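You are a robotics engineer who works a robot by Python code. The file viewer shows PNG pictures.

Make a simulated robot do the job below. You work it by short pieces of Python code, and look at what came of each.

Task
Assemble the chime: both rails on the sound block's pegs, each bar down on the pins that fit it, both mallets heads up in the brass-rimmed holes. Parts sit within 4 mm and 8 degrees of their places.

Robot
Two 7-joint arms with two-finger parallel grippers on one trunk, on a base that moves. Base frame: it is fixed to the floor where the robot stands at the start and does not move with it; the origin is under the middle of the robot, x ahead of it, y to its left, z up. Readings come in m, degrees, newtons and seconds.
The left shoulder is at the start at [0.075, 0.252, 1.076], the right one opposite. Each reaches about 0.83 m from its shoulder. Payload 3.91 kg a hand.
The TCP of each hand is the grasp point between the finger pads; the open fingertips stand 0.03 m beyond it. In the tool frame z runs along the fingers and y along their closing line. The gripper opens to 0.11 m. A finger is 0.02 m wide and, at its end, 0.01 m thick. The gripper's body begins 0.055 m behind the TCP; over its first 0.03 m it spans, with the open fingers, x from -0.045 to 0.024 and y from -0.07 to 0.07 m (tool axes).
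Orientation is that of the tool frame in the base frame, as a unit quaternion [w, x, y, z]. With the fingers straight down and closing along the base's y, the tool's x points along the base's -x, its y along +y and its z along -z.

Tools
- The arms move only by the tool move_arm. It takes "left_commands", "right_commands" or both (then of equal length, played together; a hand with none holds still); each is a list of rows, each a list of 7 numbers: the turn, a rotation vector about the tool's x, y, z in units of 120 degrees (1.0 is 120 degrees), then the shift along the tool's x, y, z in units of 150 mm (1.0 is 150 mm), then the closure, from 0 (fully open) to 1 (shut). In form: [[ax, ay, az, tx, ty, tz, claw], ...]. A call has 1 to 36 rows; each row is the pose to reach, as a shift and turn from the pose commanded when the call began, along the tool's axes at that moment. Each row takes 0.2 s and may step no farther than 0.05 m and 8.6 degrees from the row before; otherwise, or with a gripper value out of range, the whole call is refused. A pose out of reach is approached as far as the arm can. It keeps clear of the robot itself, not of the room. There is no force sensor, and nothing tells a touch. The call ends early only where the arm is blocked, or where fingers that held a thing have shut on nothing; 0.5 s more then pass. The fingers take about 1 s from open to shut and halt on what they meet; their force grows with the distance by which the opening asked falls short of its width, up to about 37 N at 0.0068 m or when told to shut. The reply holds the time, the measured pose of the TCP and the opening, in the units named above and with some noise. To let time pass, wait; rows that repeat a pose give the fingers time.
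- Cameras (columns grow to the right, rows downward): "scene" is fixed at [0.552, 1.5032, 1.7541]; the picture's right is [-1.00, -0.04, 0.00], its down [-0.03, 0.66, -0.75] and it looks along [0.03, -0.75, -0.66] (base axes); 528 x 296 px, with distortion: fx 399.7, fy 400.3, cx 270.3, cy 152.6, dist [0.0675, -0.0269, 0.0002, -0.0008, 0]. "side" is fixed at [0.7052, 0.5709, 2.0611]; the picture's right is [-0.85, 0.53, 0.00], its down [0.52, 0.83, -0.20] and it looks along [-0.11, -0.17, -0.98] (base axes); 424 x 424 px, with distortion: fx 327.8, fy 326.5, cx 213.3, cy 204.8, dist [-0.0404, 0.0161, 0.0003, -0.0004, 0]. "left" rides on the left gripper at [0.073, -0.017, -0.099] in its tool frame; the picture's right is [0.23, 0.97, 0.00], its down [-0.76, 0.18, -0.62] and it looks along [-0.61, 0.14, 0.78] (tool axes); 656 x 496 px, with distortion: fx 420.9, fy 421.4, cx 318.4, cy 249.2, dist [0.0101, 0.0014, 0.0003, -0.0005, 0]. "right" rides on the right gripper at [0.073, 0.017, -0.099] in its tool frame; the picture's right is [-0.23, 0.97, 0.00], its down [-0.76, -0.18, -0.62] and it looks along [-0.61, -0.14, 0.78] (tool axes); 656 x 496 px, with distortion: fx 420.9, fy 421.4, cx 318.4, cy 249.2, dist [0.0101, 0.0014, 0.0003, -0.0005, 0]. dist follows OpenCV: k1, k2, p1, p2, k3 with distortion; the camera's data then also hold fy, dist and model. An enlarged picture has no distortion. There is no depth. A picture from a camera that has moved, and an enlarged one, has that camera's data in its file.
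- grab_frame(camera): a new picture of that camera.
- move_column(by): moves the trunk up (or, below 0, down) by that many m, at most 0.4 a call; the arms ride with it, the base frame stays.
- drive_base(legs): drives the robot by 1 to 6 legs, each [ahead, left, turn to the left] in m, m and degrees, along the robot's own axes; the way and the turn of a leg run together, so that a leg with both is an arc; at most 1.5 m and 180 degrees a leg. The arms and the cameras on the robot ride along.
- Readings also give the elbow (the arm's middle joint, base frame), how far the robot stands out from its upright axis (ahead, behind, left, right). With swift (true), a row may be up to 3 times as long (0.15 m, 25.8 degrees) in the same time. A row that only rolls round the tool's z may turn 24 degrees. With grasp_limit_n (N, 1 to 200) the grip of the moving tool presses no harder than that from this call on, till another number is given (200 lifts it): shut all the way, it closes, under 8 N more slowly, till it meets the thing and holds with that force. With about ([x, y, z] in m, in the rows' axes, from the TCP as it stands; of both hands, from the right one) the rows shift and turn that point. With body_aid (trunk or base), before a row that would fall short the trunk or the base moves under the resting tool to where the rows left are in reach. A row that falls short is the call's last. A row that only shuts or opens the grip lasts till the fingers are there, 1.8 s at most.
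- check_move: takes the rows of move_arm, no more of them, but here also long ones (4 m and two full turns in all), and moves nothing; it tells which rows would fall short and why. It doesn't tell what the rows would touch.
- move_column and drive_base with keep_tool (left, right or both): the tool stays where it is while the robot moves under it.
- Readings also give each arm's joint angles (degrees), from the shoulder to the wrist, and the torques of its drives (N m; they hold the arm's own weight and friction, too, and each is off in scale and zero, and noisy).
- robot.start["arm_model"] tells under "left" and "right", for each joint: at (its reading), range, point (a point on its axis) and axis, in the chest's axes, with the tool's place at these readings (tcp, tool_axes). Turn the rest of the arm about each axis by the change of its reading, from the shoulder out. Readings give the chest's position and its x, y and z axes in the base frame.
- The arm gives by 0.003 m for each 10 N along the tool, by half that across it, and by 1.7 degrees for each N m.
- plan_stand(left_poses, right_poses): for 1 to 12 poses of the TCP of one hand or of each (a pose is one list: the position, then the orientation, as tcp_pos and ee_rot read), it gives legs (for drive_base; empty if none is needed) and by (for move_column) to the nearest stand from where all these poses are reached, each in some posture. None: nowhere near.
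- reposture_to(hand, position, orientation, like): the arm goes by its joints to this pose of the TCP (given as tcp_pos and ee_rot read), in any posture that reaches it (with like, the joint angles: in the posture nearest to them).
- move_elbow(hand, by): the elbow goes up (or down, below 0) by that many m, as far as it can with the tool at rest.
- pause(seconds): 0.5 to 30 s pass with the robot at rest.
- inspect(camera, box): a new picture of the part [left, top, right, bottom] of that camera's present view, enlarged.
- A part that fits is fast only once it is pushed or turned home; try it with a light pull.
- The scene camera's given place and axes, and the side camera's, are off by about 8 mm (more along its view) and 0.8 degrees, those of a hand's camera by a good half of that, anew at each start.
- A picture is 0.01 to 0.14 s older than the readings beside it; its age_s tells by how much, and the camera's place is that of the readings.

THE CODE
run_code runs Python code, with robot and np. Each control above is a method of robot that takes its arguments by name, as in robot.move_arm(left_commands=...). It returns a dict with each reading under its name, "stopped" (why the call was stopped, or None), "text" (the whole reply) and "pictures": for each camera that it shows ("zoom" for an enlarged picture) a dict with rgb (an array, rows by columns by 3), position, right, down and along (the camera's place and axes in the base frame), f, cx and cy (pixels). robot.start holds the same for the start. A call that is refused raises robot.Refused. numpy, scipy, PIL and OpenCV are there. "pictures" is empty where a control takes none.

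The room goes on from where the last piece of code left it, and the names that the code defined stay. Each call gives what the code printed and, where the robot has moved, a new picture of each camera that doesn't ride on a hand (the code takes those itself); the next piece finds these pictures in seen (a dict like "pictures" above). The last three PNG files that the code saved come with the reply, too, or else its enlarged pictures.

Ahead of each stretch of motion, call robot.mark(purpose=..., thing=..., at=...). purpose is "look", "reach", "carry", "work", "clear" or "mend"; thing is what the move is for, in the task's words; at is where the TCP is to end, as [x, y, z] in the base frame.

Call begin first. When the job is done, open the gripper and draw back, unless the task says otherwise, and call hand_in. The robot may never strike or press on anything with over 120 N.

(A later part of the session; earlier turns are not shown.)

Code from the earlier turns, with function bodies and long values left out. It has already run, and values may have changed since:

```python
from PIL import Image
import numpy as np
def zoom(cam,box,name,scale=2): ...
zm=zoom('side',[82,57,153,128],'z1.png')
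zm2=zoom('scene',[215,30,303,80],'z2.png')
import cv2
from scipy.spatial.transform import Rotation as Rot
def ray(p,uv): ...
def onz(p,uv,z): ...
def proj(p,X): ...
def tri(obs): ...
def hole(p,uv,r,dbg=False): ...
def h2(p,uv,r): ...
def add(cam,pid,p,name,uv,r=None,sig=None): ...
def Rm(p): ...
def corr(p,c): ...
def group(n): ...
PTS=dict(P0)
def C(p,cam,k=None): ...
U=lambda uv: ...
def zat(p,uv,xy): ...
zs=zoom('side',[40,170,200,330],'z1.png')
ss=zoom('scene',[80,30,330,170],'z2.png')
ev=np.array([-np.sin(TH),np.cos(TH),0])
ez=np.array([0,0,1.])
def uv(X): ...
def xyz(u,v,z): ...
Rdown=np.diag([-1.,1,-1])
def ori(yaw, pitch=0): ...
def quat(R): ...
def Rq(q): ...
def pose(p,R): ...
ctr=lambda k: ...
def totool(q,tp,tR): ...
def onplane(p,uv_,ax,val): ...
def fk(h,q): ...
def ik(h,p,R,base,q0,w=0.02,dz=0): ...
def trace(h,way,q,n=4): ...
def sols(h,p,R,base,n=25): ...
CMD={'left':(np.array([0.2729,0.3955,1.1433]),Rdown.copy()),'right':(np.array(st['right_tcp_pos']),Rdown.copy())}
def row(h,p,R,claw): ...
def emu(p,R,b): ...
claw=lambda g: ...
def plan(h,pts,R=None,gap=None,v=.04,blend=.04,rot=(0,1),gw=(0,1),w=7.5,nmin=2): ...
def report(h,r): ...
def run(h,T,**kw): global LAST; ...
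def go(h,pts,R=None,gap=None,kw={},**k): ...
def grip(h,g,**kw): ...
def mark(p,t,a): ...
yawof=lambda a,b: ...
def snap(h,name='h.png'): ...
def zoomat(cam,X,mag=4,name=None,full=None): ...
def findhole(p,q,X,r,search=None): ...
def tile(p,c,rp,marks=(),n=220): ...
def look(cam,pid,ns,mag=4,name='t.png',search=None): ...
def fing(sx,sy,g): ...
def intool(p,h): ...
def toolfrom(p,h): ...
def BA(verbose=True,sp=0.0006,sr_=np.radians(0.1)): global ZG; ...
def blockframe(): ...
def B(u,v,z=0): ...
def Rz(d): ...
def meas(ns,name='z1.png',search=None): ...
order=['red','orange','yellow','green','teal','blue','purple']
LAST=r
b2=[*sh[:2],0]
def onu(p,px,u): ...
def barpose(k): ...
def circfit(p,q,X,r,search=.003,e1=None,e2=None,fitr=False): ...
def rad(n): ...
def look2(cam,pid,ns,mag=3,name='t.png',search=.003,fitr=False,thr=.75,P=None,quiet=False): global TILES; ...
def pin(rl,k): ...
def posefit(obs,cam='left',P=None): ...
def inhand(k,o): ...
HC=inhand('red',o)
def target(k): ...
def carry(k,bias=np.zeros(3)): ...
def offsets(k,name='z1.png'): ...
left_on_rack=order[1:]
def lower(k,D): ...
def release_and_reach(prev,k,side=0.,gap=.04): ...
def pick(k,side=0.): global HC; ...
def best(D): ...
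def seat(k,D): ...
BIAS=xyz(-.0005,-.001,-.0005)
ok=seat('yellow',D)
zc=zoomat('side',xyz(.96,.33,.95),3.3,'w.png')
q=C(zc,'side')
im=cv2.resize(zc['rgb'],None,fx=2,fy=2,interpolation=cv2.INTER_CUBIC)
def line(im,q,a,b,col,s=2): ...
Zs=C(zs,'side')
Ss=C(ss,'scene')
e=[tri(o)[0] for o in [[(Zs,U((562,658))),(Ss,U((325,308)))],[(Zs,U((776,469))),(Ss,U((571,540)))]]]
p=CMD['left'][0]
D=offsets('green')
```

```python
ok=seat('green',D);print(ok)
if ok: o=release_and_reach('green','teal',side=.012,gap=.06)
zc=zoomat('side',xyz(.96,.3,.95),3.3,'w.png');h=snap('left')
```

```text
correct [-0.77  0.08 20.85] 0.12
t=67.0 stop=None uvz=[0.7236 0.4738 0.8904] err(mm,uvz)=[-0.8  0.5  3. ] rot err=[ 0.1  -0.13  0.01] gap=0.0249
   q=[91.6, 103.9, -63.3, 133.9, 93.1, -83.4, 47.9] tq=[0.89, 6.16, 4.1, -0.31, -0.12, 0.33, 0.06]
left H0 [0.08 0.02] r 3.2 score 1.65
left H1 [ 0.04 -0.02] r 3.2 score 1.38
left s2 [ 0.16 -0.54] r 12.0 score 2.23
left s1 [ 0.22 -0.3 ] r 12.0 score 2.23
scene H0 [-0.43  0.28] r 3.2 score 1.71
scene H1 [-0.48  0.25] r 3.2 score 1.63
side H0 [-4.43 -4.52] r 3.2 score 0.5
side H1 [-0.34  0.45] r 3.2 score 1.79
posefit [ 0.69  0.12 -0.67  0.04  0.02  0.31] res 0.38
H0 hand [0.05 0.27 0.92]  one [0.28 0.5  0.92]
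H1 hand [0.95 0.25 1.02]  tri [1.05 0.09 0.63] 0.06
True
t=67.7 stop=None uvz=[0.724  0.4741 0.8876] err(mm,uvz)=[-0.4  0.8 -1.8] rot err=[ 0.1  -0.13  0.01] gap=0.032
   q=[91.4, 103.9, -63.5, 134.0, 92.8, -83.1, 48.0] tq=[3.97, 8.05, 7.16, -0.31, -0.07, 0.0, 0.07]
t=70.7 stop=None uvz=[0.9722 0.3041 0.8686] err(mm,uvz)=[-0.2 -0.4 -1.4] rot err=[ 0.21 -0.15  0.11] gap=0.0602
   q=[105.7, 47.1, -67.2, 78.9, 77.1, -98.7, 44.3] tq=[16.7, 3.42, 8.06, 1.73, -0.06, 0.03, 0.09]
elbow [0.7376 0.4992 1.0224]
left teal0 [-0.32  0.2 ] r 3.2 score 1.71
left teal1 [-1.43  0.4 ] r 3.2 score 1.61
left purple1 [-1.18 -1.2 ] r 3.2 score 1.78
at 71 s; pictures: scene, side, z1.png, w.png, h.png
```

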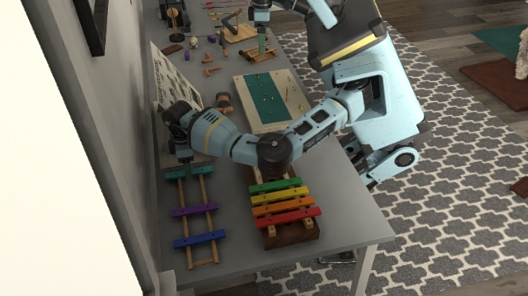

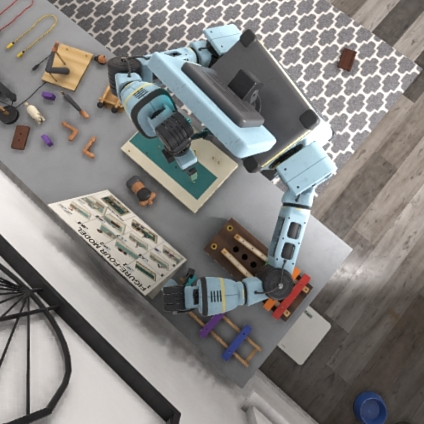

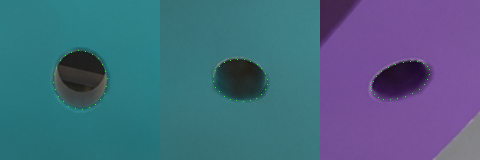

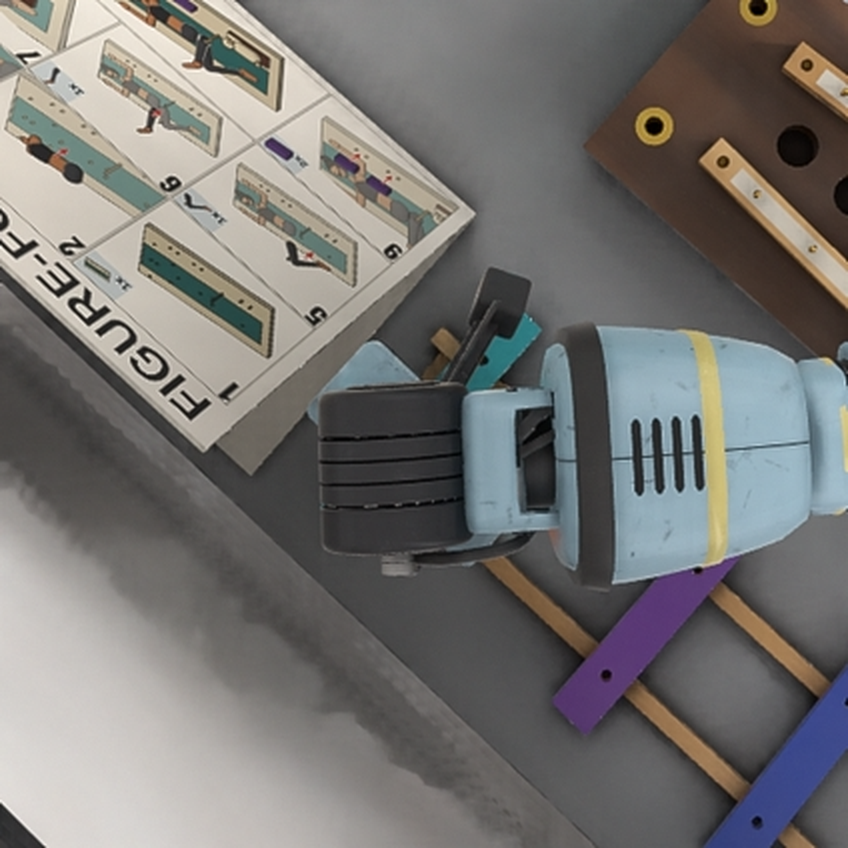

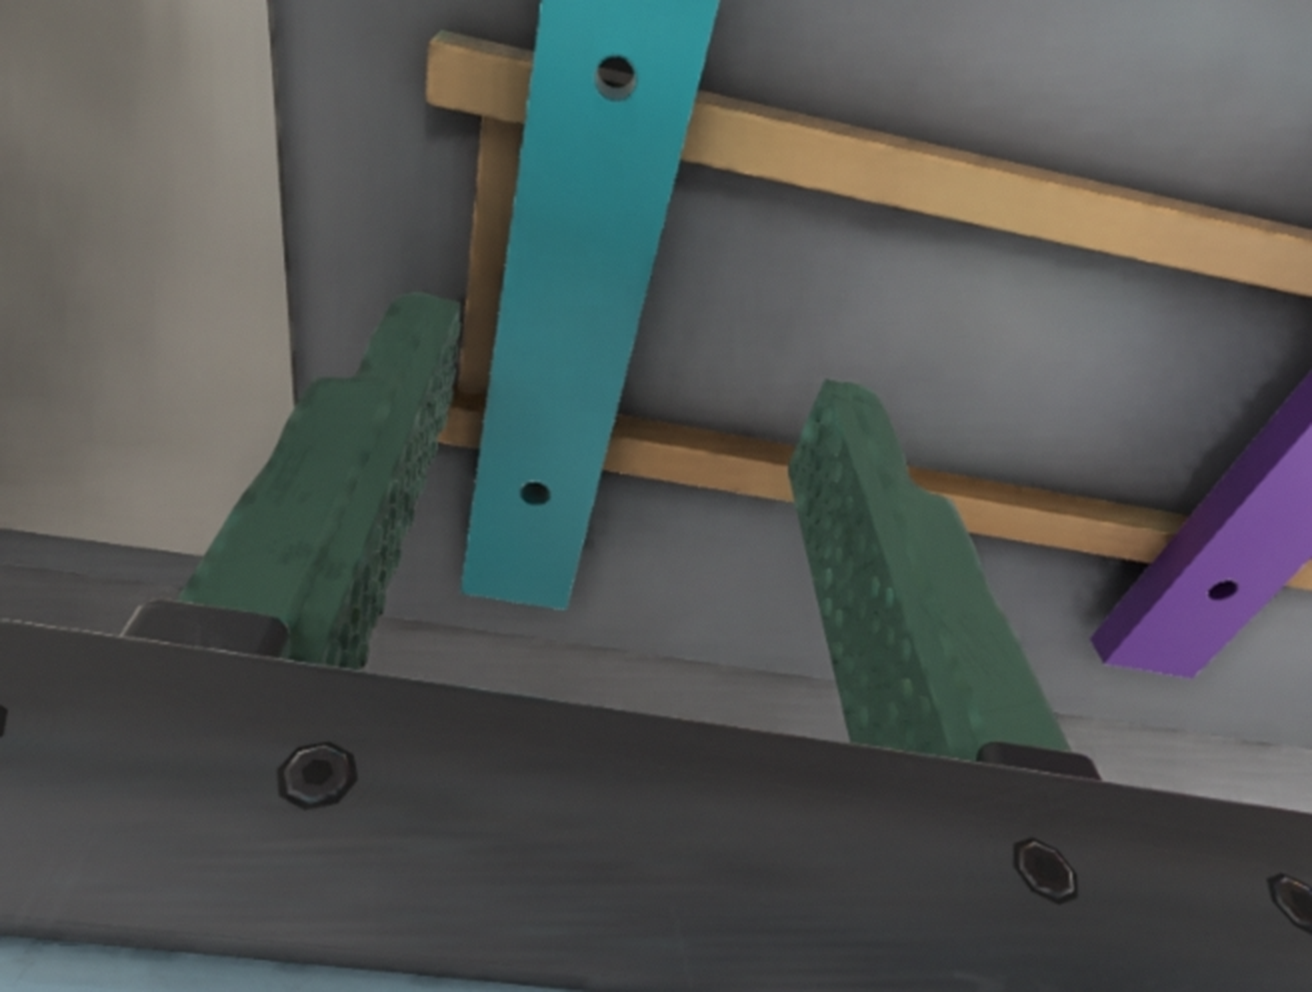

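```python
def pick(k,side=0.,dz=0.):
    global HC
    g,Rg=barpose(k);g=g+ev*side+ez*dz;mark('reach',k+' bar',g)
    go('left',[g],Rg,v=.02);r=grip('left',0)
    assert .022<r['left_finger_gap']<.027
    P=dict(PTS)
    for j in '01': P[k+j]=PTS[k+j]+ev*side
    o=look2('left',None,[b+j for b in left_on_rack for j in '01'],3,'z0.png',search=.004,thr=1.3,P=P,quiet=False)
    HC=inhand(k,o);left_on_rack.remove(k)
def carry(k,bias=np.zeros(3),dv=0):
    t,Rt=target(k);t=t+bias;p0=CMD['left'][0]+ev*dv;mark('carry',k+' bar',t)
    go('left',[[p0[0],p0[1],.945],[t[0],t[1],.95],t+ez*.021],Rt,v=.035,blend=.06,rot=(.3,.8))
pick('teal',.012,.002);carry('teal',BIAS+ez*.001,.02);D=offsets('teal')
```

```text
t=71.6 stop=None uvz=[0.9724 0.3035 0.8348] err(mm,uvz)=[ 0.1 -1.  -2.2] rot err=[ 0.21 -0.15  0.11] gap=0.0602
   q=[102.5, 46.8, -67.6, 78.2, 75.4, -95.3, 43.8] tq=[16.41, 3.47, 8.05, 1.43, -0.11, 0.05, 0.04]
t=72.3 stop=None uvz=[0.9727 0.3037 0.8347] err(mm,uvz)=[ 0.3 -0.9 -2.3] rot err=[ 0.19 -0.26  0.11] gap=0.025
   q=[102.5, 46.8, -67.6, 78.2, 75.4, -95.3, 43.8] tq=[16.5, 3.24, 7.85, 1.88, 0.06, -0.05, 0.05]
left teal0 [0.02 0.83] r 3.2 score 1.74
left teal1 [0.35 1.15] r 3.2 score 1.65
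left purple1 [0.07 0.69] r 3.2 score 1.45
posefit [-0.28 -0.06  0.23  0.08 -0.32  0.01] res 0.04
spacing 0.08517494437226615
t=75.3 stop=None uvz=[0.7207 0.4314 0.9107] err(mm,uvz)=[-2.9  0.1 -1.1] rot err=[ 0.45 -0.07 -0.33] gap=0.025
   q=[98.3, 96.3, -62.7, 137.1, 94.6, -91.4, 57.5] tq=[5.19, 5.32, 7.29, -0.46, -0.07, -0.05, 0.09]
left H0 [0.01 0.02] r 3.2 score 1.77
left H1 [ 0.04 -0.07] r 3.2 score 1.95
left s1 [-0.03  0.48] r 12.0 score 2.12
left s0 [0.01 0.47] r 12.0 score 2.19
scene H0 [0.31 0.14] r 3.2 score 2.15
scene H1 [ 0.49 -0.17] r 3.2 score 2.14
side H0 [ 2.91 -0.23] r 3.2 score 0.98
side H1 [ 1.01 -0.67] r 3.2 score 1.61
posefit [-0.41 -0.05 -0.06  0.03 -0.3   0.08] res 0.11
H0 hand [-3.58  0.09 19.71]  one [-3.29  0.69 19.71]
H1 hand [-2.69 -0.25 19.48]  tri [-2.02 -0.37 19.06] 0.29
at 75 s; pictures: scene, side, z0.png, z1.png
```

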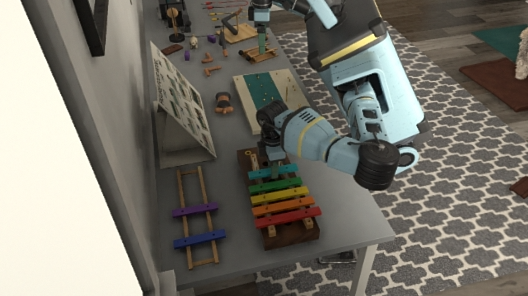

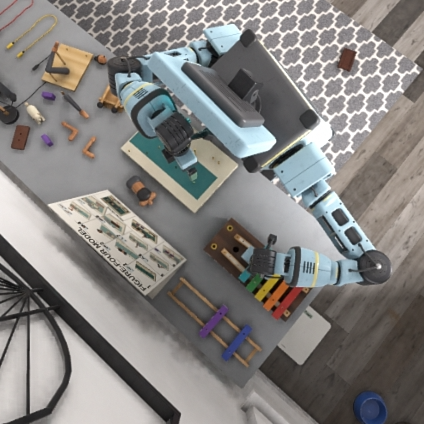

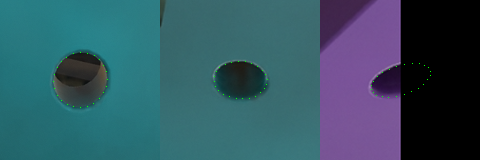

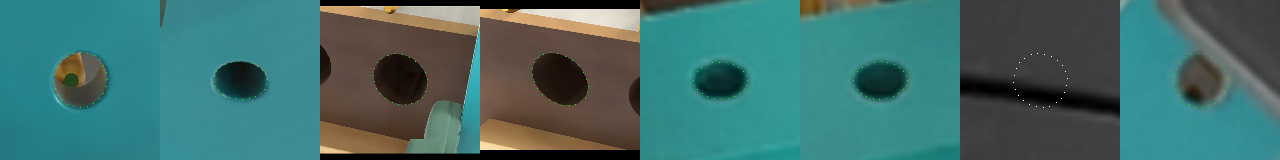

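```python
ok=seat('teal',D);print(ok)
if ok: o=release_and_reach('teal','blue')
```

```text
correct [-3.   -0.1  18.81] -0.26
t=77.0 stop=None uvz=[0.7251 0.4313 0.8916] err(mm,uvz)=[-1.5 -0.1  1.2] rot err=[ 0.2   0.55 -0.25] gap=0.025
   q=[95.9, 95.9, -64.5, 136.0, 92.2, -88.6, 57.2] tq=[4.06, 5.31, 6.32, -0.91, -0.57, 0.37, 0.07]
left H0 [-0.33 -0.15] r 3.2 score 1.71
left H1 [0.87 0.03] r 3.2 score 1.34
left s1 [-0.08 -0.92] r 12.0 score 2.17
left s0 [ 0.   -0.78] r 12.0 score 2.24
scene H0 [-0.2   1.36] r 3.2 score 1.79
scene H1 [-0.46 -0.37] r 3.2 score 1.71
side H0 [3.39 5.57] r 3.2 score 0.99
side H1 [-0.06  0.8 ] r 3.2 score 1.94
posefit [ 0.9   0.28 -0.22 -0.14  0.25  0.42] res 0.31
H0 hand [0.76 0.44 1.53]  one [0.79 1.21 1.53]
H1 hand [1.65 0.8  0.63]  tri [1.66 0.61 1.41] 0.11
True
t=77.6 stop=None uvz=[0.727  0.4317 0.892 ] err(mm,uvz)=[ 0.4  0.3 -0.4] rot err=[ 0.    0.   -0.25] gap=0.0318
   q=[95.8, 96.1, -64.6, 136.2, 91.8, -88.0, 57.2] tq=[5.11, 6.71, 7.0, -0.11, -0.12, 0.06, 0.09]
t=80.6 stop=None uvz=[0.972  0.5668 0.8708] err(mm,uvz)=[-0.7 -0.8  0.8] rot err=[-0.03 -0.23 -0.39] gap=0.0402
   q=[100.8, 68.0, -61.0, 65.2, 78.8, -95.3, 11.8] tq=[13.02, 7.08, 7.46, 1.57, -0.09, -0.07, 0.1]
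elbow [0.6666 0.597  1.034 ]
left blue0 [-0.03  0.01] r 3.2 score 1.64
left blue1 [-0.46  0.31] r 3.2 score 1.6
left purple1 [-0.43  1.17] r 3.2 score 1.77
at 81 s; pictures: scene, side, z2.png, z3.png, z1.png
```

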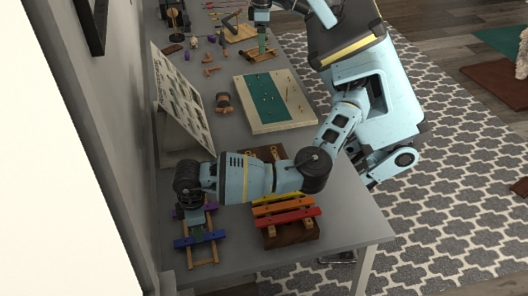

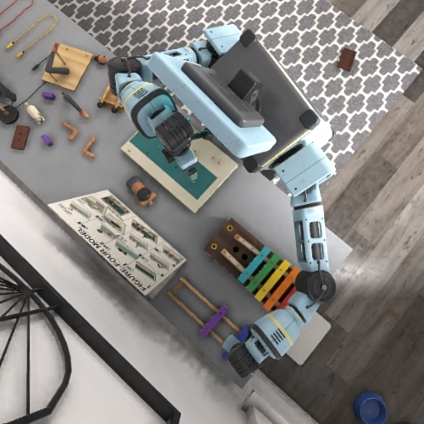

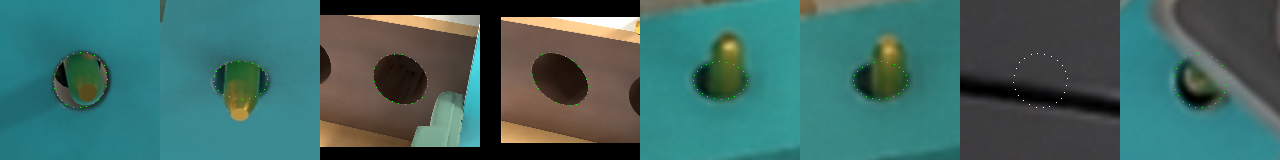

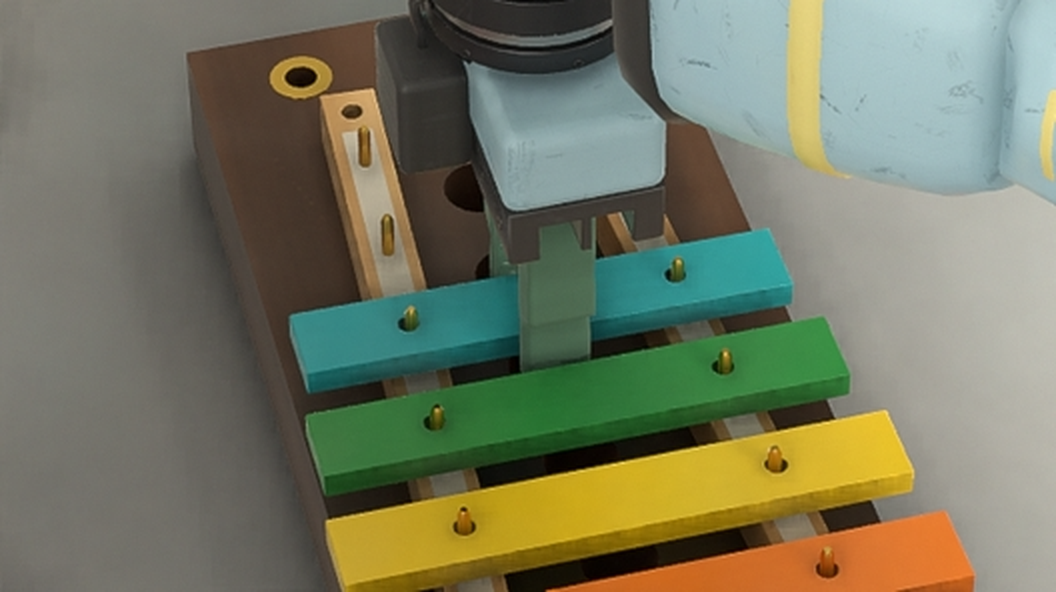

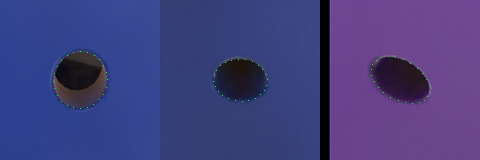

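```python
BIAS=xyz(.0005,-.0012,-.0003)
pick('blue');carry('blue',BIAS);D=offsets('blue')
```

```text
t=81.5 stop=None uvz=[0.9733 0.5675 0.8352] err(mm,uvz)=[ 0.5 -0.1  0.2] rot err=[0.13 0.1  0.08] gap=0.0402
   q=[98.6, 67.6, -64.2, 64.0, 80.2, -90.3, 11.9] tq=[13.06, 7.57, 7.45, 1.29, 0.02, 0.02, 0.08]
t=82.0 stop=None uvz=[0.9737 0.5675 0.8361] err(mm,uvz)=[ 0.9 -0.1  1.1] rot err=[ 0.11 -0.02  0.08] gap=0.025
   q=[98.8, 67.4, -64.2, 63.7, 80.1, -90.4, 11.8] tq=[12.08, 7.37, 7.12, 0.99, -0.09, -0.2, 0.03]
left blue0 [-0.13  1.35] r 3.2 score 1.73
left blue1 [-0.26  1.53] r 3.2 score 1.78
posefit [0. 0. 0. 0. 0. 0.] res None
spacing 0.07998767778992809
t=85.3 stop=None uvz=[0.7238 0.3888 0.9093] err(mm,uvz)=[-0.7 -0.2 -1.7] rot err=[0.   0.   0.25] gap=0.025
   q=[94.2, 87.4, -56.7, 138.0, 93.7, -94.8, 67.0] tq=[6.22, 6.61, 6.89, -0.21, -0.11, 0.05, 0.02]
left H0 [ 0.01 -0.05] r 3.2 score 1.8
left H1 [0.04 0.01] r 3.2 score 1.93
left s0 [-0.73  0.4 ] r 12.0 score 2.08
left E0 [-0.92  0.99] r 3.7 score 1.52
left F0 [0.12 1.03] r 3.7 score 1.62
left mh1 [-0.65  0.38] r 5.6 score 2.92
scene H0 [ 0.98 -0.32] r 3.2 score 1.98
scene H1 [ 0.93 -0.4 ] r 3.2 score 2.01
side H0 [-1.89 -2.77] r 3.2 score 1.03
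side H1 [ 3.4  -1.23] r 3.2 score 0.91
posefit [-1.59  0.16  0.85 -0.2   2.22 -0.02] res 4.28
H0 hand [-0.47 -1.83 17.82]  tri [-2.46 -3.56 15.89] 1.2
H1 hand [ 0.42 -1.53 17.88]  one [ 0.27 -1.47 17.88]
at 85 s; pictures: scene, side, z0.png, z1.png
```

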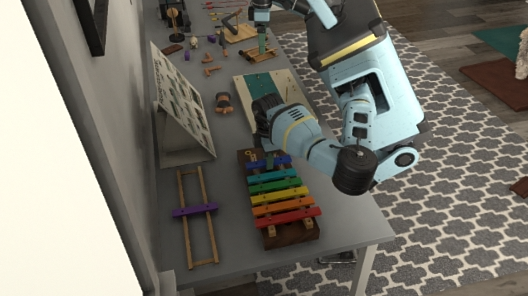

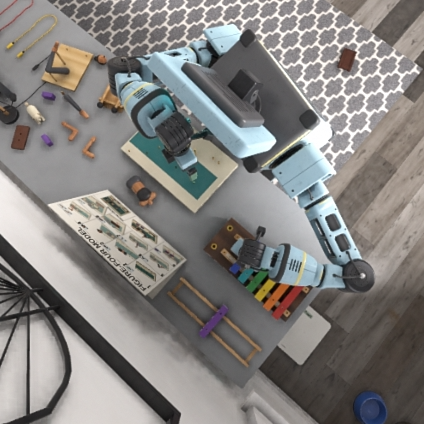

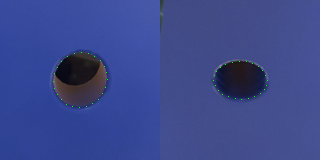

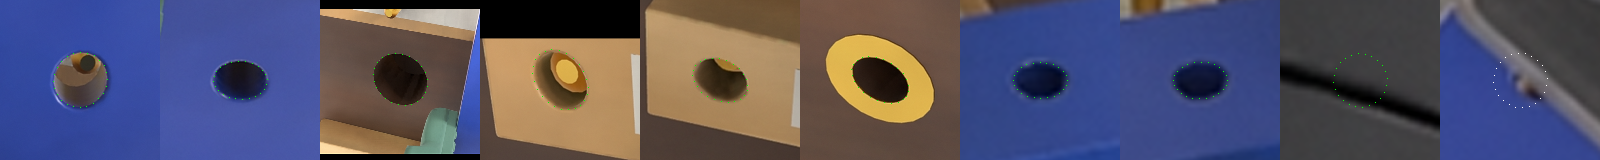

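```python
def lower(k,D):
    D=np.array(D);d=D.mean(0)-ez*.0007;L=.105-.005*order.index(k);dyaw=np.degrees((D[1]-D[0])@ev/L)
    p0,R0=CMD['left'];t=p0-d;print('correct',np.round(uv(d)*1e3,2),round(dyaw,2))
    mark('carry',k+' bar',t)
    R=Rz(-dyaw)@R0
    run('left',[(t+ez*z,R,0) for z in(min(.0185,d[2]-.0005),.0155,.0125,.008,.003,-.001,-.0025)])
    return t
ok=seat('blue',D);print(ok)
if ok: o=release_and_reach('blue','purple')
```

```text
correct [-0.02 -1.68 17.15] 0.21
t=86.8 stop=None uvz=[0.7234 0.3912 0.8906] err(mm,uvz)=[-1.2  0.5 -0.7] rot err=[ 0.11 -0.02 -0.22] gap=0.025
   q=[91.7, 88.1, -58.3, 138.2, 90.8, -92.0, 65.9] tq=[5.0, 6.04, 5.88, -0.25, 0.06, -0.16, 0.03]
left H0 [ 0.05 -0.07] r 3.2 score 1.65
left H1 [ 0.09 -0.01] r 3.2 score 1.42
left s0 [-0.55  0.72] r 12.0 score 2.1
left E0 [-0.62  1.57] r 3.7 score 1.42
left F0 [-0.01  1.52] r 3.7 score 1.64
left mh1 [-0.85  1.08] r 5.6 score 2.84
scene H0 [ 0.02 -0.95] r 3.2 score 1.65
scene H1 [-0.08 -1.04] r 3.2 score 1.57
side H0 [-1.15  2.67] r 3.2 score 1.0
side H1 [ 2.66 -1.28] r 3.2 score 0.97
posefit [-1.75  0.22 -0.17 -0.16  2.88 -0.64] res 5.02
H0 hand [-0.73  0.77  0.63]  tri [-0.97  4.58  3.6 ] 0.87
H1 hand [0.16 0.36 0.54]  one [-0.26  0.83  0.54]
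True
t=87.5 stop=None uvz=[0.7252 0.3924 0.8917] err(mm,uvz)=[ 0.6  1.6 -1.6] rot err=[ 0.    0.   -0.22] gap=0.0318
   q=[91.7, 88.3, -58.3, 138.2, 90.8, -91.9, 65.7] tq=[6.09, 7.03, 6.92, -0.28, 0.02, -0.02, 0.04]
t=90.1 stop=None uvz=[0.9731 0.4577 0.8683] err(mm,uvz)=[ 0.5  0.3 -1.7] rot err=[-0.02 -0.11 -0.03] gap=0.0411
   q=[98.0, 61.2, -56.6, 76.3, 76.1, -99.3, 26.3] tq=[13.77, 6.14, 7.81, 1.86, -0.1, 0.02, 0.1]
elbow [0.6897 0.5715 1.0163]
left purple0 [0.19 0.12] r 3.2 score 1.72
left purple1 [0.25 0.05] r 3.2 score 1.65
at 90 s; pictures: scene, side, z2.png, z3.png, z1.png
```

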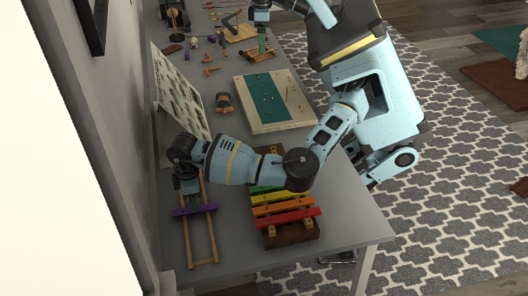

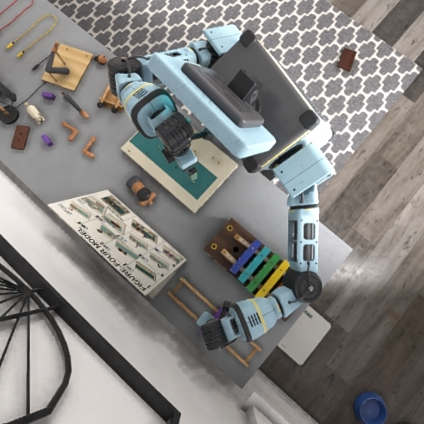

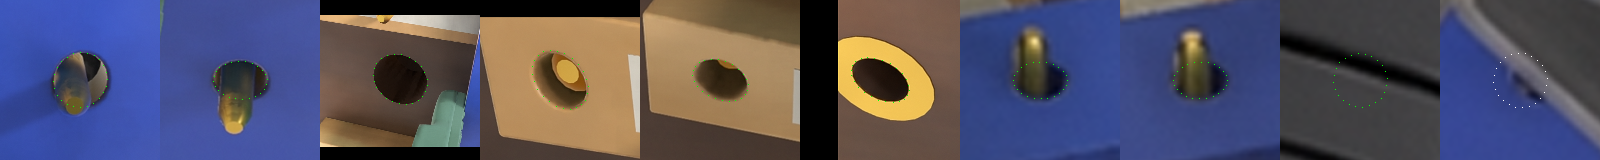

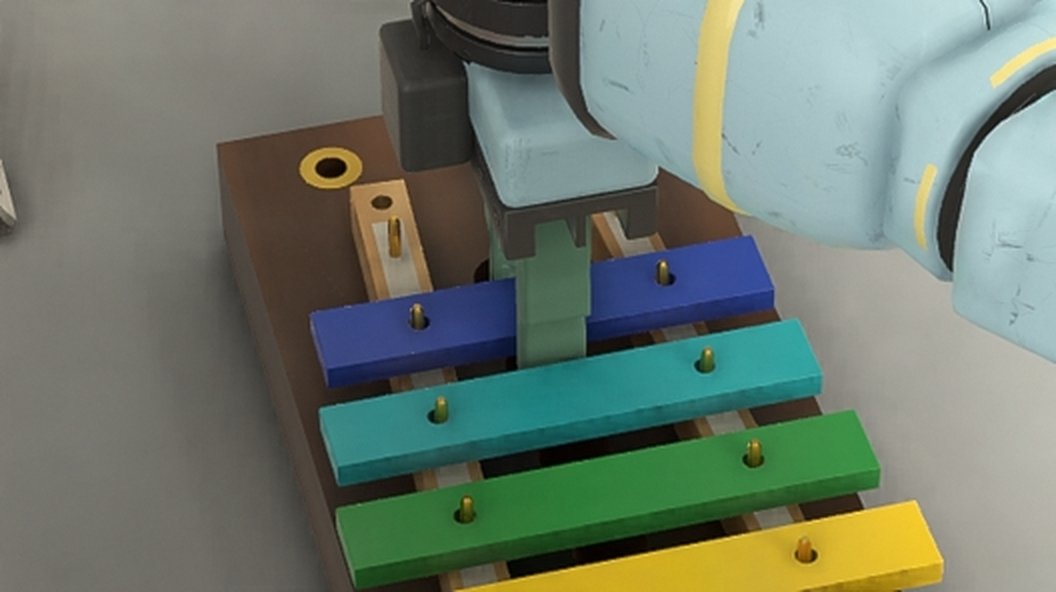

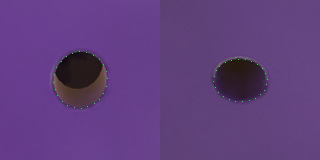

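```python
o=look('side',None,['E0','F0','mh0','mh1','s0'],6,'z2.png')
for a in o:
    if a[3] in('E0','F0'): PTS[a[3]]=onz(C(a[2],'side'),a[4],PTS[a[3]][2])
BIAS=xyz(.0005,-.0005,.0005)
pick('purple');carry('purple',BIAS);D=offsets('purple')
```

```text
side E0 d(mm uv) [0.03 0.92] [11.25 11.45  0.09] True
side F0 d(mm uv) [1.01 0.84] [11.57 11.71  0.07] True
side mh0 d(mm uv) [-0.06  0.13] [17.27 17.42  0.07] True
side mh1 d(mm uv) [-0.16  0.3 ] [17.5  17.68  0.07] True
side s0 d(mm uv) [0.1  0.06] [38.49 39.09  0.12] True
t=90.9 stop=None uvz=[0.9713 0.4583 0.8343] err(mm,uvz)=[-1.3  0.9 -0.7] rot err=[-0.02 -0.11 -0.03] gap=0.0411
   q=[95.7, 61.2, -59.3, 75.6, 76.3, -94.2, 26.1] tq=[13.54, 7.1, 8.19, 1.8, 0.03, 0.01, 0.11]
t=91.5 stop=None uvz=[0.9713 0.4584 0.8345] err(mm,uvz)=[-1.2  1.  -0.5] rot err=[-0.02 -0.11 -0.03] gap=0.0253
   q=[95.7, 61.2, -59.3, 75.6, 76.2, -94.2, 26.1] tq=[13.9, 6.72, 7.83, 1.59, -0.04, -0.06, 0.07]
left purple0 [-1.54  1.23] r 3.2 score 1.73
left purple1 [-2.07  1.18] r 3.2 score 1.76
posefit [0. 0. 0. 0. 0. 0.] res None
spacing 0.07449452159660504
t=94.5 stop=None uvz=[0.7227 0.349  0.9115] err(mm,uvz)=[-2.2  0.5 -0.3] rot err=[ 0.45 -0.07 -0.24] gap=0.0253
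   q=[92.7, 77.5, -53.0, 138.8, 92.6, -100.7, 75.7] tq=[8.1, 6.31, 6.96, -0.03, -0.08, 0.01, 0.02]
left H0 [ 0.01 -0.06] r 3.2 score 1.6
left H1 [0.01 0.01] r 3.2 score 1.95
left E0 [-0.85 -0.3 ] r 3.7 score 1.33
left F0 [ 2.47 -2.32] r 3.7 score 0.26
left mh1 [-0.39 -0.2 ] r 5.6 score 2.89
scene H0 [1.1  0.99] r 3.2 score 2.01
scene H1 [1.06 1.07] r 3.2 score 1.99
side H0 [0.48 3.53] r 3.2 score 0.9
side H1 [-0.65 10.88] r 3.2 score 1.06
posefit [ 0.05  0.5   1.    0.18 -0.92  1.44] res 0.62
H0 hand [-1.59  1.04 22.44]  one [-1.62  1.28 22.44]
H1 hand [-1.61  0.48 22.22]  tri [-1.12 10.94 31.26] 1.53
at 95 s; pictures: scene, side, z2.png, z0.png, z1.png
```

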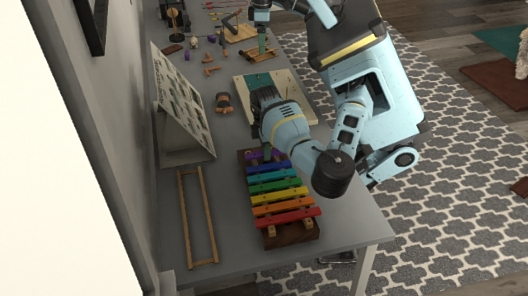

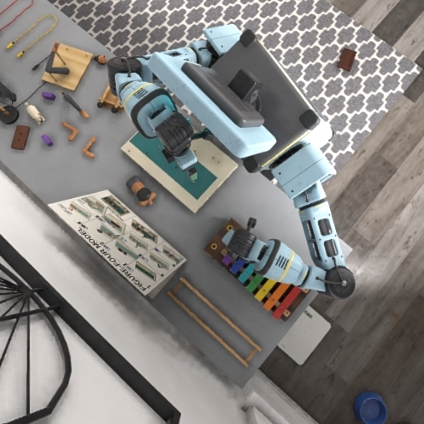

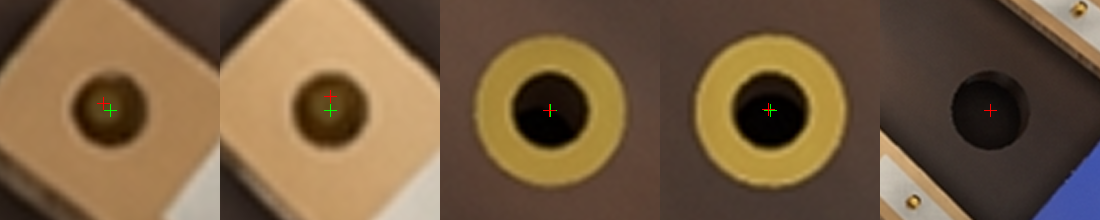

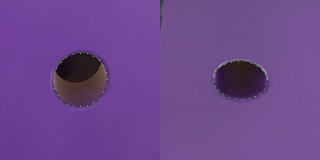

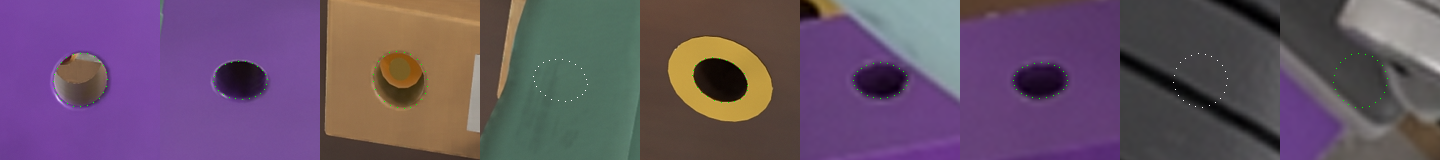

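```python
D['hand'][:,:2]*=.85
ok=seat('purple',D);print(ok)
zm_=zoomat('scene',np.array([.66,-.28,.83]),6,'z1.png')
print(LAST['text'])
```

```text
correct [-1.36  0.65 21.63] -0.36
t=96.1 stop=None uvz=[0.7254 0.3497 0.8906] err(mm,uvz)=[-0.9  1.9  3. ] rot err=[ 0.32 -0.16 -0.15] gap=0.0253
   q=[89.6, 77.7, -54.6, 138.4, 88.7, -97.8, 75.1] tq=[5.25, 6.02, 4.85, 0.36, -0.08, 0.17, 0.13]
left H0 [ 0.01 -0.06] r 3.2 score 1.62
left H1 [0.05 0.  ] r 3.2 score 1.33
left E0 [-0.05 -0.08] r 3.7 score 1.35
left F0 [-3.12 -2.78] r 3.7 score 0.37
left mh1 [-0.45  0.85] r 5.6 score 2.81
scene H0 [-0.69 -1.19] r 3.2 score 1.62
scene H1 [-0.36 -1.34] r 3.2 score 1.66
side H0 [3.93 3.86] r 3.2 score 0.92
side H1 [-1.62  5.05] r 3.2 score 0.92
posefit [ 0.42  0.52 -0.91  0.04 -3.41  2.46] res 1.29
H0 hand [1.17 1.03 1.12]  one [0.96 0.83 1.12]
H1 hand [1.15 0.95 0.99]  one [1.19 0.93 0.99]
True
time: 96.1
left_tcp_pos: [0.5953, 0.5424, 0.8906]
left_ee_rot: [0.001, -0.144, 0.99, 0.003]
left_finger_gap: 0.0253
left_joint angles: [89.6, 77.7, -54.6, 138.4, 88.7, -97.8, 75.1]
left_joint torques: [5.25, 6.02, 4.85, 0.36, -0.08, 0.17, 0.13]
left_elbow: [0.4136, 0.785, 1.0405]
right_tcp_pos: [0.6117, 0.2408, 1.1482]
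right_ee_rot: [0.001, 0.0, 1.0, 0.0]
right_finger_gap: 0.11
right_joint angles: [143.4, 4.8, -66.3, 93.9, -64.6, 112.0, -81.2]
right_joint torques: [14.01, 1.76, 8.24, -2.7, -0.04, 0.07, -0.08]
right_elbow: [0.6244, -0.04, 1.2107]
left joints allow a turn about the tool's z of: [240.0, -90.0]
trunk travel left (down, up): [-0.338, 0.176]
robot x, y, heading: [0.2469, 0.2135, -0.1]
stands out: [0.45, 0.309, 0.643, 0.321]
chest position: [0.3045, 0.2127, 1.0852]
chest axes: [[0.8534, 0.0002, -0.5212], [-0.0001, 1.0, 0.0003], [0.5212, -0.0002, 0.8534]]
at 96 s; pictures: scene, side, z2.png, z3.png, z1.png
```

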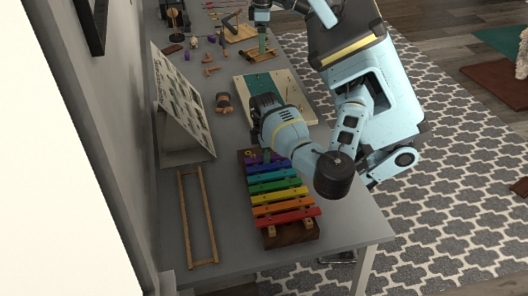

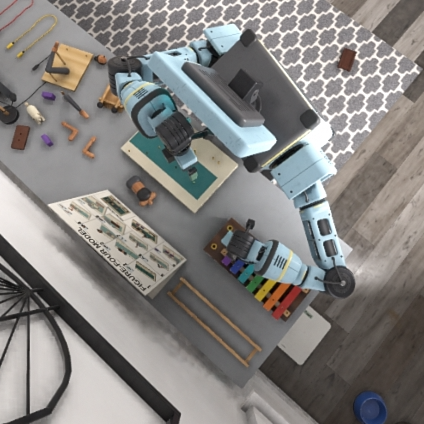

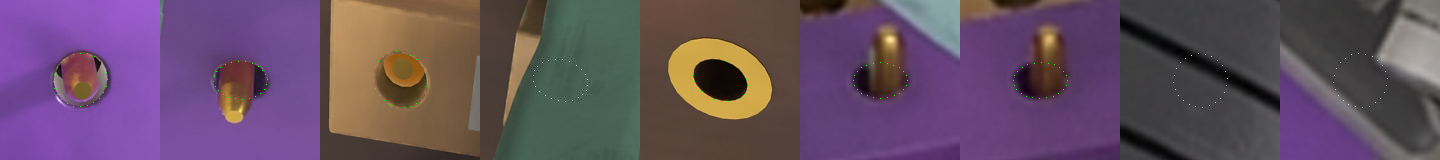

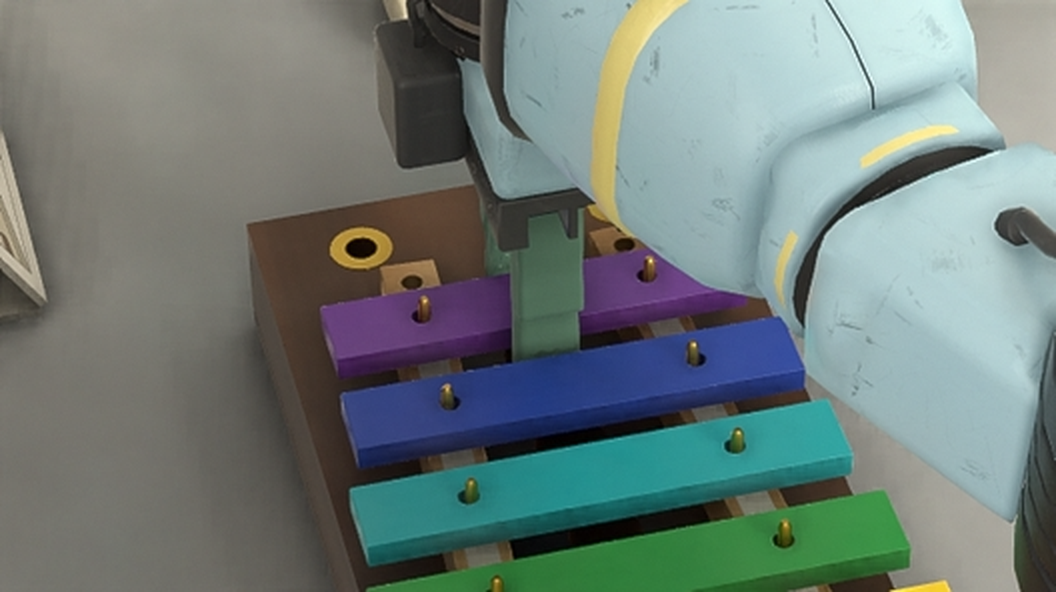

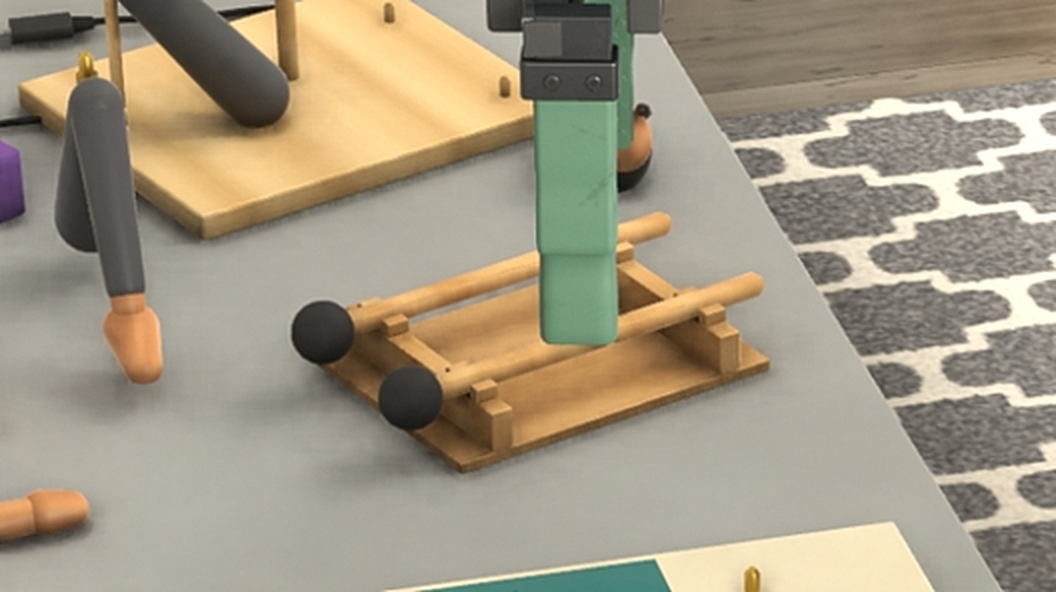

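```python
Zm=C(zm,'side');Sm=C(zm2,'scene')
MH=[tri([(Zm,U(a)),(Sm,U(b))])[0] for a,b in[((390,634),(399,331)),((221,571),(311,266))]]
MT=[onz(Zm,U(a),h[2]) for a,h in zip([(590,231),(423,171)],MH)]
for h,t in zip(MH,MT): print(h,t,np.linalg.norm(h-t),yawof(t,h))
Ss=C(ss,'scene');pb=onz(Ss,U((869,298)),.826);print('tall pin',pb,uv(pb),zat(Ss,(871,238),pb))
CMD['right']=(np.array([.6108,.2408,1.1485]),Rdown.copy())
def mgrasp(head,tail,phi,top,L=.105,depth=.015):
    s=head-tail;s[2]=0;s/=np.linalg.norm(s);f=np.radians(phi);a=-np.sin(f)*s-np.cos(f)*ez;x=(np.cos(f)*s-np.sin(f)*ez)*top
    return tail+s*L-a*depth,np.array([x,np.cross(a,x),a]).T
def mplace(tip,psi,phi,top,L=.105,depth=.015):
    f=np.radians(phi);d=Rz(psi)@[1.,0,0];a=np.cos(f)*d-np.sin(f)*ez;x=(np.cos(f)*ez+np.sin(f)*d)*top
    return tip+ez*L-a*depth,np.array([x,np.cross(a,x),a]).T
ang=lambda A,B_:np.degrees(Rot.from_matrix(A@B_.T).magnitude())
for top in(1,-1):
  for phi,psi in[(10,70),(25,70),(25,95)]:
    g,Rg=mgrasp(MH[0],MT[0],phi,top);t,Rt=mplace(PTS['mh1'],psi,phi,top);g2,Rg2=mgrasp(MH[1],MT[1],phi,top);t2,Rt2=mplace(PTS['mh0'],psi+10,phi,top)
    seq=[('pre',g+ez*.1,Rg),('g',g,Rg),('up',g+ez*.12,Rg),('over',t+ez*.06,Rt),('in',t-ez*.04,Rt),('back',t-Rt[:,2]*.08,Rt),('pre2',g2+ez*.12,Rg2),('g2',g2,Rg2),('up',g2+ez*.12,Rg2),('over2',t2+ez*.06,Rt2),('in2',t2-ez*.04,Rt2)]
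    print('==',top,phi,psi,'turns',round(ang(Rdown,Rg)),round(ang(Rg,Rt)))
    trace('right',[('st',*CMD['right'],b2)]+[(*s,b2) for s in seq if s[0] in('g','over','in','g2','in2')],np.array(LAST['right_joint angles']),n=8)
    try: print(robot.check_move(right_commands=[row('right',p,R,.6) for n,p,R in seq])['text'])
    except Exception as e: print(e)
```

```text
[ 0.7052 -0.2052  0.8278] [ 0.5685 -0.3058  0.8278] 0.16975568925819035 36.34506688203246
[ 0.7444 -0.2586  0.8276] [ 0.6078 -0.3595  0.8276] 0.1697997323330049 36.451121017015225
tall pin [0.5254 0.1418 0.826 ] [ 0.544  -0.0142  0.826 ] [0.525  0.1418 0.893 ]
== 1 10 70 turns 144 95
st [143.   5. -66.  94. -65. 112. -81.] 0.0 elbow [ 0.5884 -0.2172  1.2113]
g [119.  80. -95. 112. -94.  93.  -4.] 0.0 elbow [ 0.2886 -0.4636  1.0687]
over [ 103.   -2.  -80.  106. -161.   43.   54.] 0.0 elbow [ 0.6102 -0.1788  0.9738]
in [  70.   -6.  -67.  102. -162.   40.   18.] 0.0 elbow [ 0.5181 -0.1334  0.8262]
g2 [  80.   73.  -47.   98. -104.  104.  -17.] 0.0 elbow [ 0.3041 -0.4577  1.013 ]
in2 [  65.   -0.  -70.  115. -156.   43.   12.] 0.0 elbow [ 0.4898 -0.155   0.8048]
right hand would fall short: row 4 (row 4: the arm would meet the other arm; short by 0.012 m and 2.0 degrees; another posture of the arm reaches the last pose; with body_aid the robot looks for a place from which the rows are in reach)
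== 1 25 70 turns 145 95
st [143.   5. -66.  94. -65. 112. -81.] 0.0 elbow [ 0.5884 -0.2172  1.2113]
g [ 123.   70. -102.  106.  -93.  104.   -1.] 0.0 elbow [ 0.3429 -0.4604  1.0726]
over [ 117.   -4.  -82.  103. -138.   49.   51.] 0.0 elbow [ 0.6265 -0.1725  1.054 ]
in [ 105.   -3.  -90.  101. -152.   44.   53.] 0.0 elbow [ 0.614  -0.1738  0.9835]
g2 [ 124.   68. -104.   91.  -95.  103.  -13.] 0.0 elbow [ 0.3577 -0.458   1.0754]
in2 [  99.    0.  -88.  115. -151.   48.   46.] 0.0 elbow [ 0.6002 -0.1907  0.952 ]
right hand would fall short: row 4 (row 4: the arm would meet the other arm; short by 0.009 m and 1.0 degrees; another posture of the arm reaches the last pose; with body_aid the robot looks for a place from which the rows are in reach)
== 1 25 95 turns 145 104
st [143.   5. -66.  94. -65. 112. -81.] 0.0 elbow [ 0.5884 -0.2172  1.2113]
g [ 123.   70. -102.  106.  -93.  104.   -1.] 0.0 elbow [ 0.3429 -0.4604  1.0726]
over [113.  -2. -78.  91. -93.  38.  -6.] 0.0 elbow [ 0.6231 -0.1833  1.0352]
in [104.  -1. -84.  89. -97.  31. -12.] 0.0 elbow [ 0.6106 -0.1846  0.9778]
g2 [ 123.   68. -102.   91.  -95.  103.  -13.] 0.0 elbow [ 0.3571 -0.458   1.0725]
in2 [102.   2. -86. 103. -98.  33. -12.] 0.0 elbow [ 0.6031 -0.204   0.9675]
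every row is in reach
== -1 10 70 turns 38 95
st [143.   5. -66.  94. -65. 112. -81.] 0.0 elbow [ 0.5884 -0.2172  1.2113]
g [ 160.   72. -145.  117.  -92.   81. -170.] 0.0328 elbow [ 0.3095 -0.4588  1.1309]
over [ 104.   -2.  -81.  106. -162.   42. -123.] 0.0 elbow [ 0.6128 -0.1813  0.9833]
in [  70.   -6.  -67.  102. -162.   40. -162.] 0.0 elbow [ 0.5178 -0.1331  0.8259]
g2 [ 158.   70. -145.  109.  -96.   79. -170.] 0.0616 elbow [ 0.3233 -0.4574  1.1342]
in2 [  76.    3.  -79.  115. -162.   39. -151.] 0.0 elbow [ 0.5289 -0.1839  0.8425]
right hand would fall short: row 1, 2, 3, 4, 7, 8, 9, 10 (row 1: joint 7 at its end (1 is at the shoulder); short by 0.046 m and 3.0 degrees; another posture of the arm reaches the last pose; with body_aid the robot looks for a place from which the rows are in reach)
== -1 25 70 turns 44 95
st [143.   5. -66.  94. -65. 112. -81.] 0.0 elbow [ 0.5884 -0.2172  1.2113]
g [ 141.   67. -126.  110.  -90.   97. -170.] 0.0288 elbow [ 0.3557 -0.4564  1.1111]
over [ 109.   -6.  -76.  103. -139.   54. -137.] 0.0 elbow [ 0.6224 -0.163   1.0133]
in [  98.   -4.  -84.  101. -151.   48. -136.] 0.0 elbow [ 0.6027 -0.1682  0.9491]
g2 [ 153.   60. -145.  103.  -90.   86. -170.] 0.0606 elbow [ 0.3754 -0.4458  1.1489]
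in2 [  90.   -1.  -81.  115. -149.   53. -146.] 0.0 elbow [ 0.5794 -0.1795  0.9061]
right hand would fall short: row 1, 2, 3, 4, 7, 8, 9, 10 (row 1: joint 6, 7 at its end (1 is at the shoulder); short by 0.037 m and 3.0 degrees; another posture of the arm reaches the last pose; with body_aid the robot looks for a place from which the rows are in reach)
== -1 25 95 turns 44 104
st [143.   5. -66.  94. -65. 112. -81.] 0.0 elbow [ 0.5884 -0.2172  1.2113]
g [ 141.   67. -126.  110.  -90.   97. -170.] 0.0288 elbow [ 0.3557 -0.4564  1.1111]
over [ 132.   -1.  -97.   95.  -90.   17. -170.] 0.0144 elbow [ 0.6194 -0.1898  1.1334]
in [ 142.  -12. -125.   89. -101.  -14. -148.] 0.0 elbow [ 0.616  -0.1298  1.1713]
g2 [ 153.   60. -145.  103.  -90.   86. -170.] 0.0606 elbow [ 0.3754 -0.4458  1.1489]
in2 [ 140.   -6. -120.  103. -102.  -10. -157.] 0.0 elbow [ 0.6166 -0.1592  1.1645]
right hand would fall short: row 1, 2, 3, 4, 5, 6, 7, 8, 9, 10, 11 (row 1: joint 6, 7 at its end (1 is at the shoulder); short by 0.037 m and 3.0 degrees; another posture of the arm reaches the last pose; with body_aid the robot looks for a place from which the rows are in reach)
at 96 s; pictures: scene, side
```

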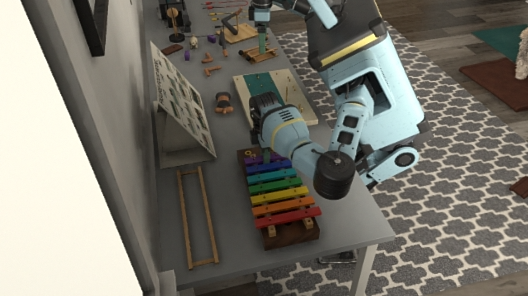

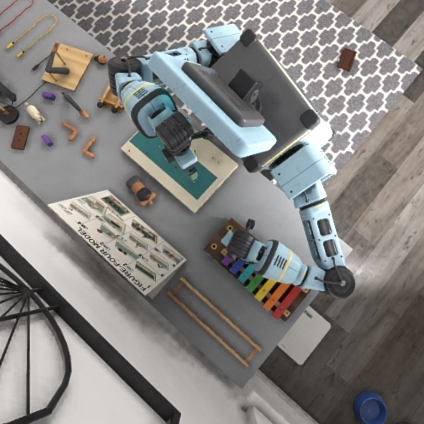

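```python
p0,R0=CMD['left'];park=xyz(.58,.62,1.02)
mark('clear','purple bar',park)
run('left',[(p0+ez*.002,R0,.032)])
go('left',[p0+ez*.08,park],R0,.11,v=.04,blend=.04,gw=(.3,1))
PHI=30;LG=.11;DP=.016
g,Rg=mgrasp(MH[0],MT[0],PHI,1,LG,DP);t,Rt=mplace(PTS['mh1'],95,PHI,1,LG,DP);g2,Rg2=mgrasp(MH[1],MT[1],PHI,1,LG,DP);t2,Rt2=mplace(PTS['mh0'],105,PHI,1,LG,DP)
seq=[(g+ez*.15,Rg),(g,Rg),(g+ez*.12,Rg),(t+ez*.05,Rt),(t-ez*.04,Rt),(t-Rt[:,2]*.08,Rt),(g2+ez*.12,Rg2),(g2,Rg2),(g2+ez*.12,Rg2),(t2+ez*.05,Rt2),(t2-ez*.04,Rt2)]
tx=robot.check_move(right_commands=[row('right',p,R,.6) for p,R in seq])['text'];print(tx)
if 'every row' in tx:
    mark('reach','mallet',g)
    r=go('right',[g+ez*.16,g+ez*.05],Rg,.034,v=.035,blend=.07,rot=(0,.9),w=8.3);print(uv(r['right_elbow']))
    hr1=snap('right')
```

```text
t=96.8 stop=None uvz=[0.7268 0.3482 0.8885] err(mm,uvz)=[ 0.4  0.3 -1.1] rot err=[ 0.32 -0.16 -0.15] gap=0.032
   q=[89.4, 77.7, -54.8, 138.4, 88.3, -97.6, 75.1] tq=[8.27, 5.8, 6.87, 0.43, -0.04, -0.08, 0.09]
t=99.7 stop=None uvz=[0.5802 0.6193 1.0187] err(mm,uvz)=[ 0.2 -0.7 -1.3] rot err=[ 0.1  -0.13 -0.15] gap=0.1096
   q=[114.7, 139.4, -60.9, 129.4, 110.1, -105.3, 10.6] tq=[-5.28, 2.35, 6.77, -1.74, -0.14, -0.04, 0.11]
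every row is in reach
t=104.5 stop=None uvz=[ 0.5711 -0.4147  0.8918] err(mm,uvz)=[2.6 1.  0.2] rot err=[-0.19  0.25 -0.09] gap=0.0354
   q=[147.7, 63.4, -127.3, 103.7, -82.2, 104.6, -0.8] tq=[13.48, -5.09, 8.85, -1.56, -0.14, 0.46, 0.01]
[ 0.3694 -0.448   1.137 ]
at 105 s; pictures: scene, side, h.png
```

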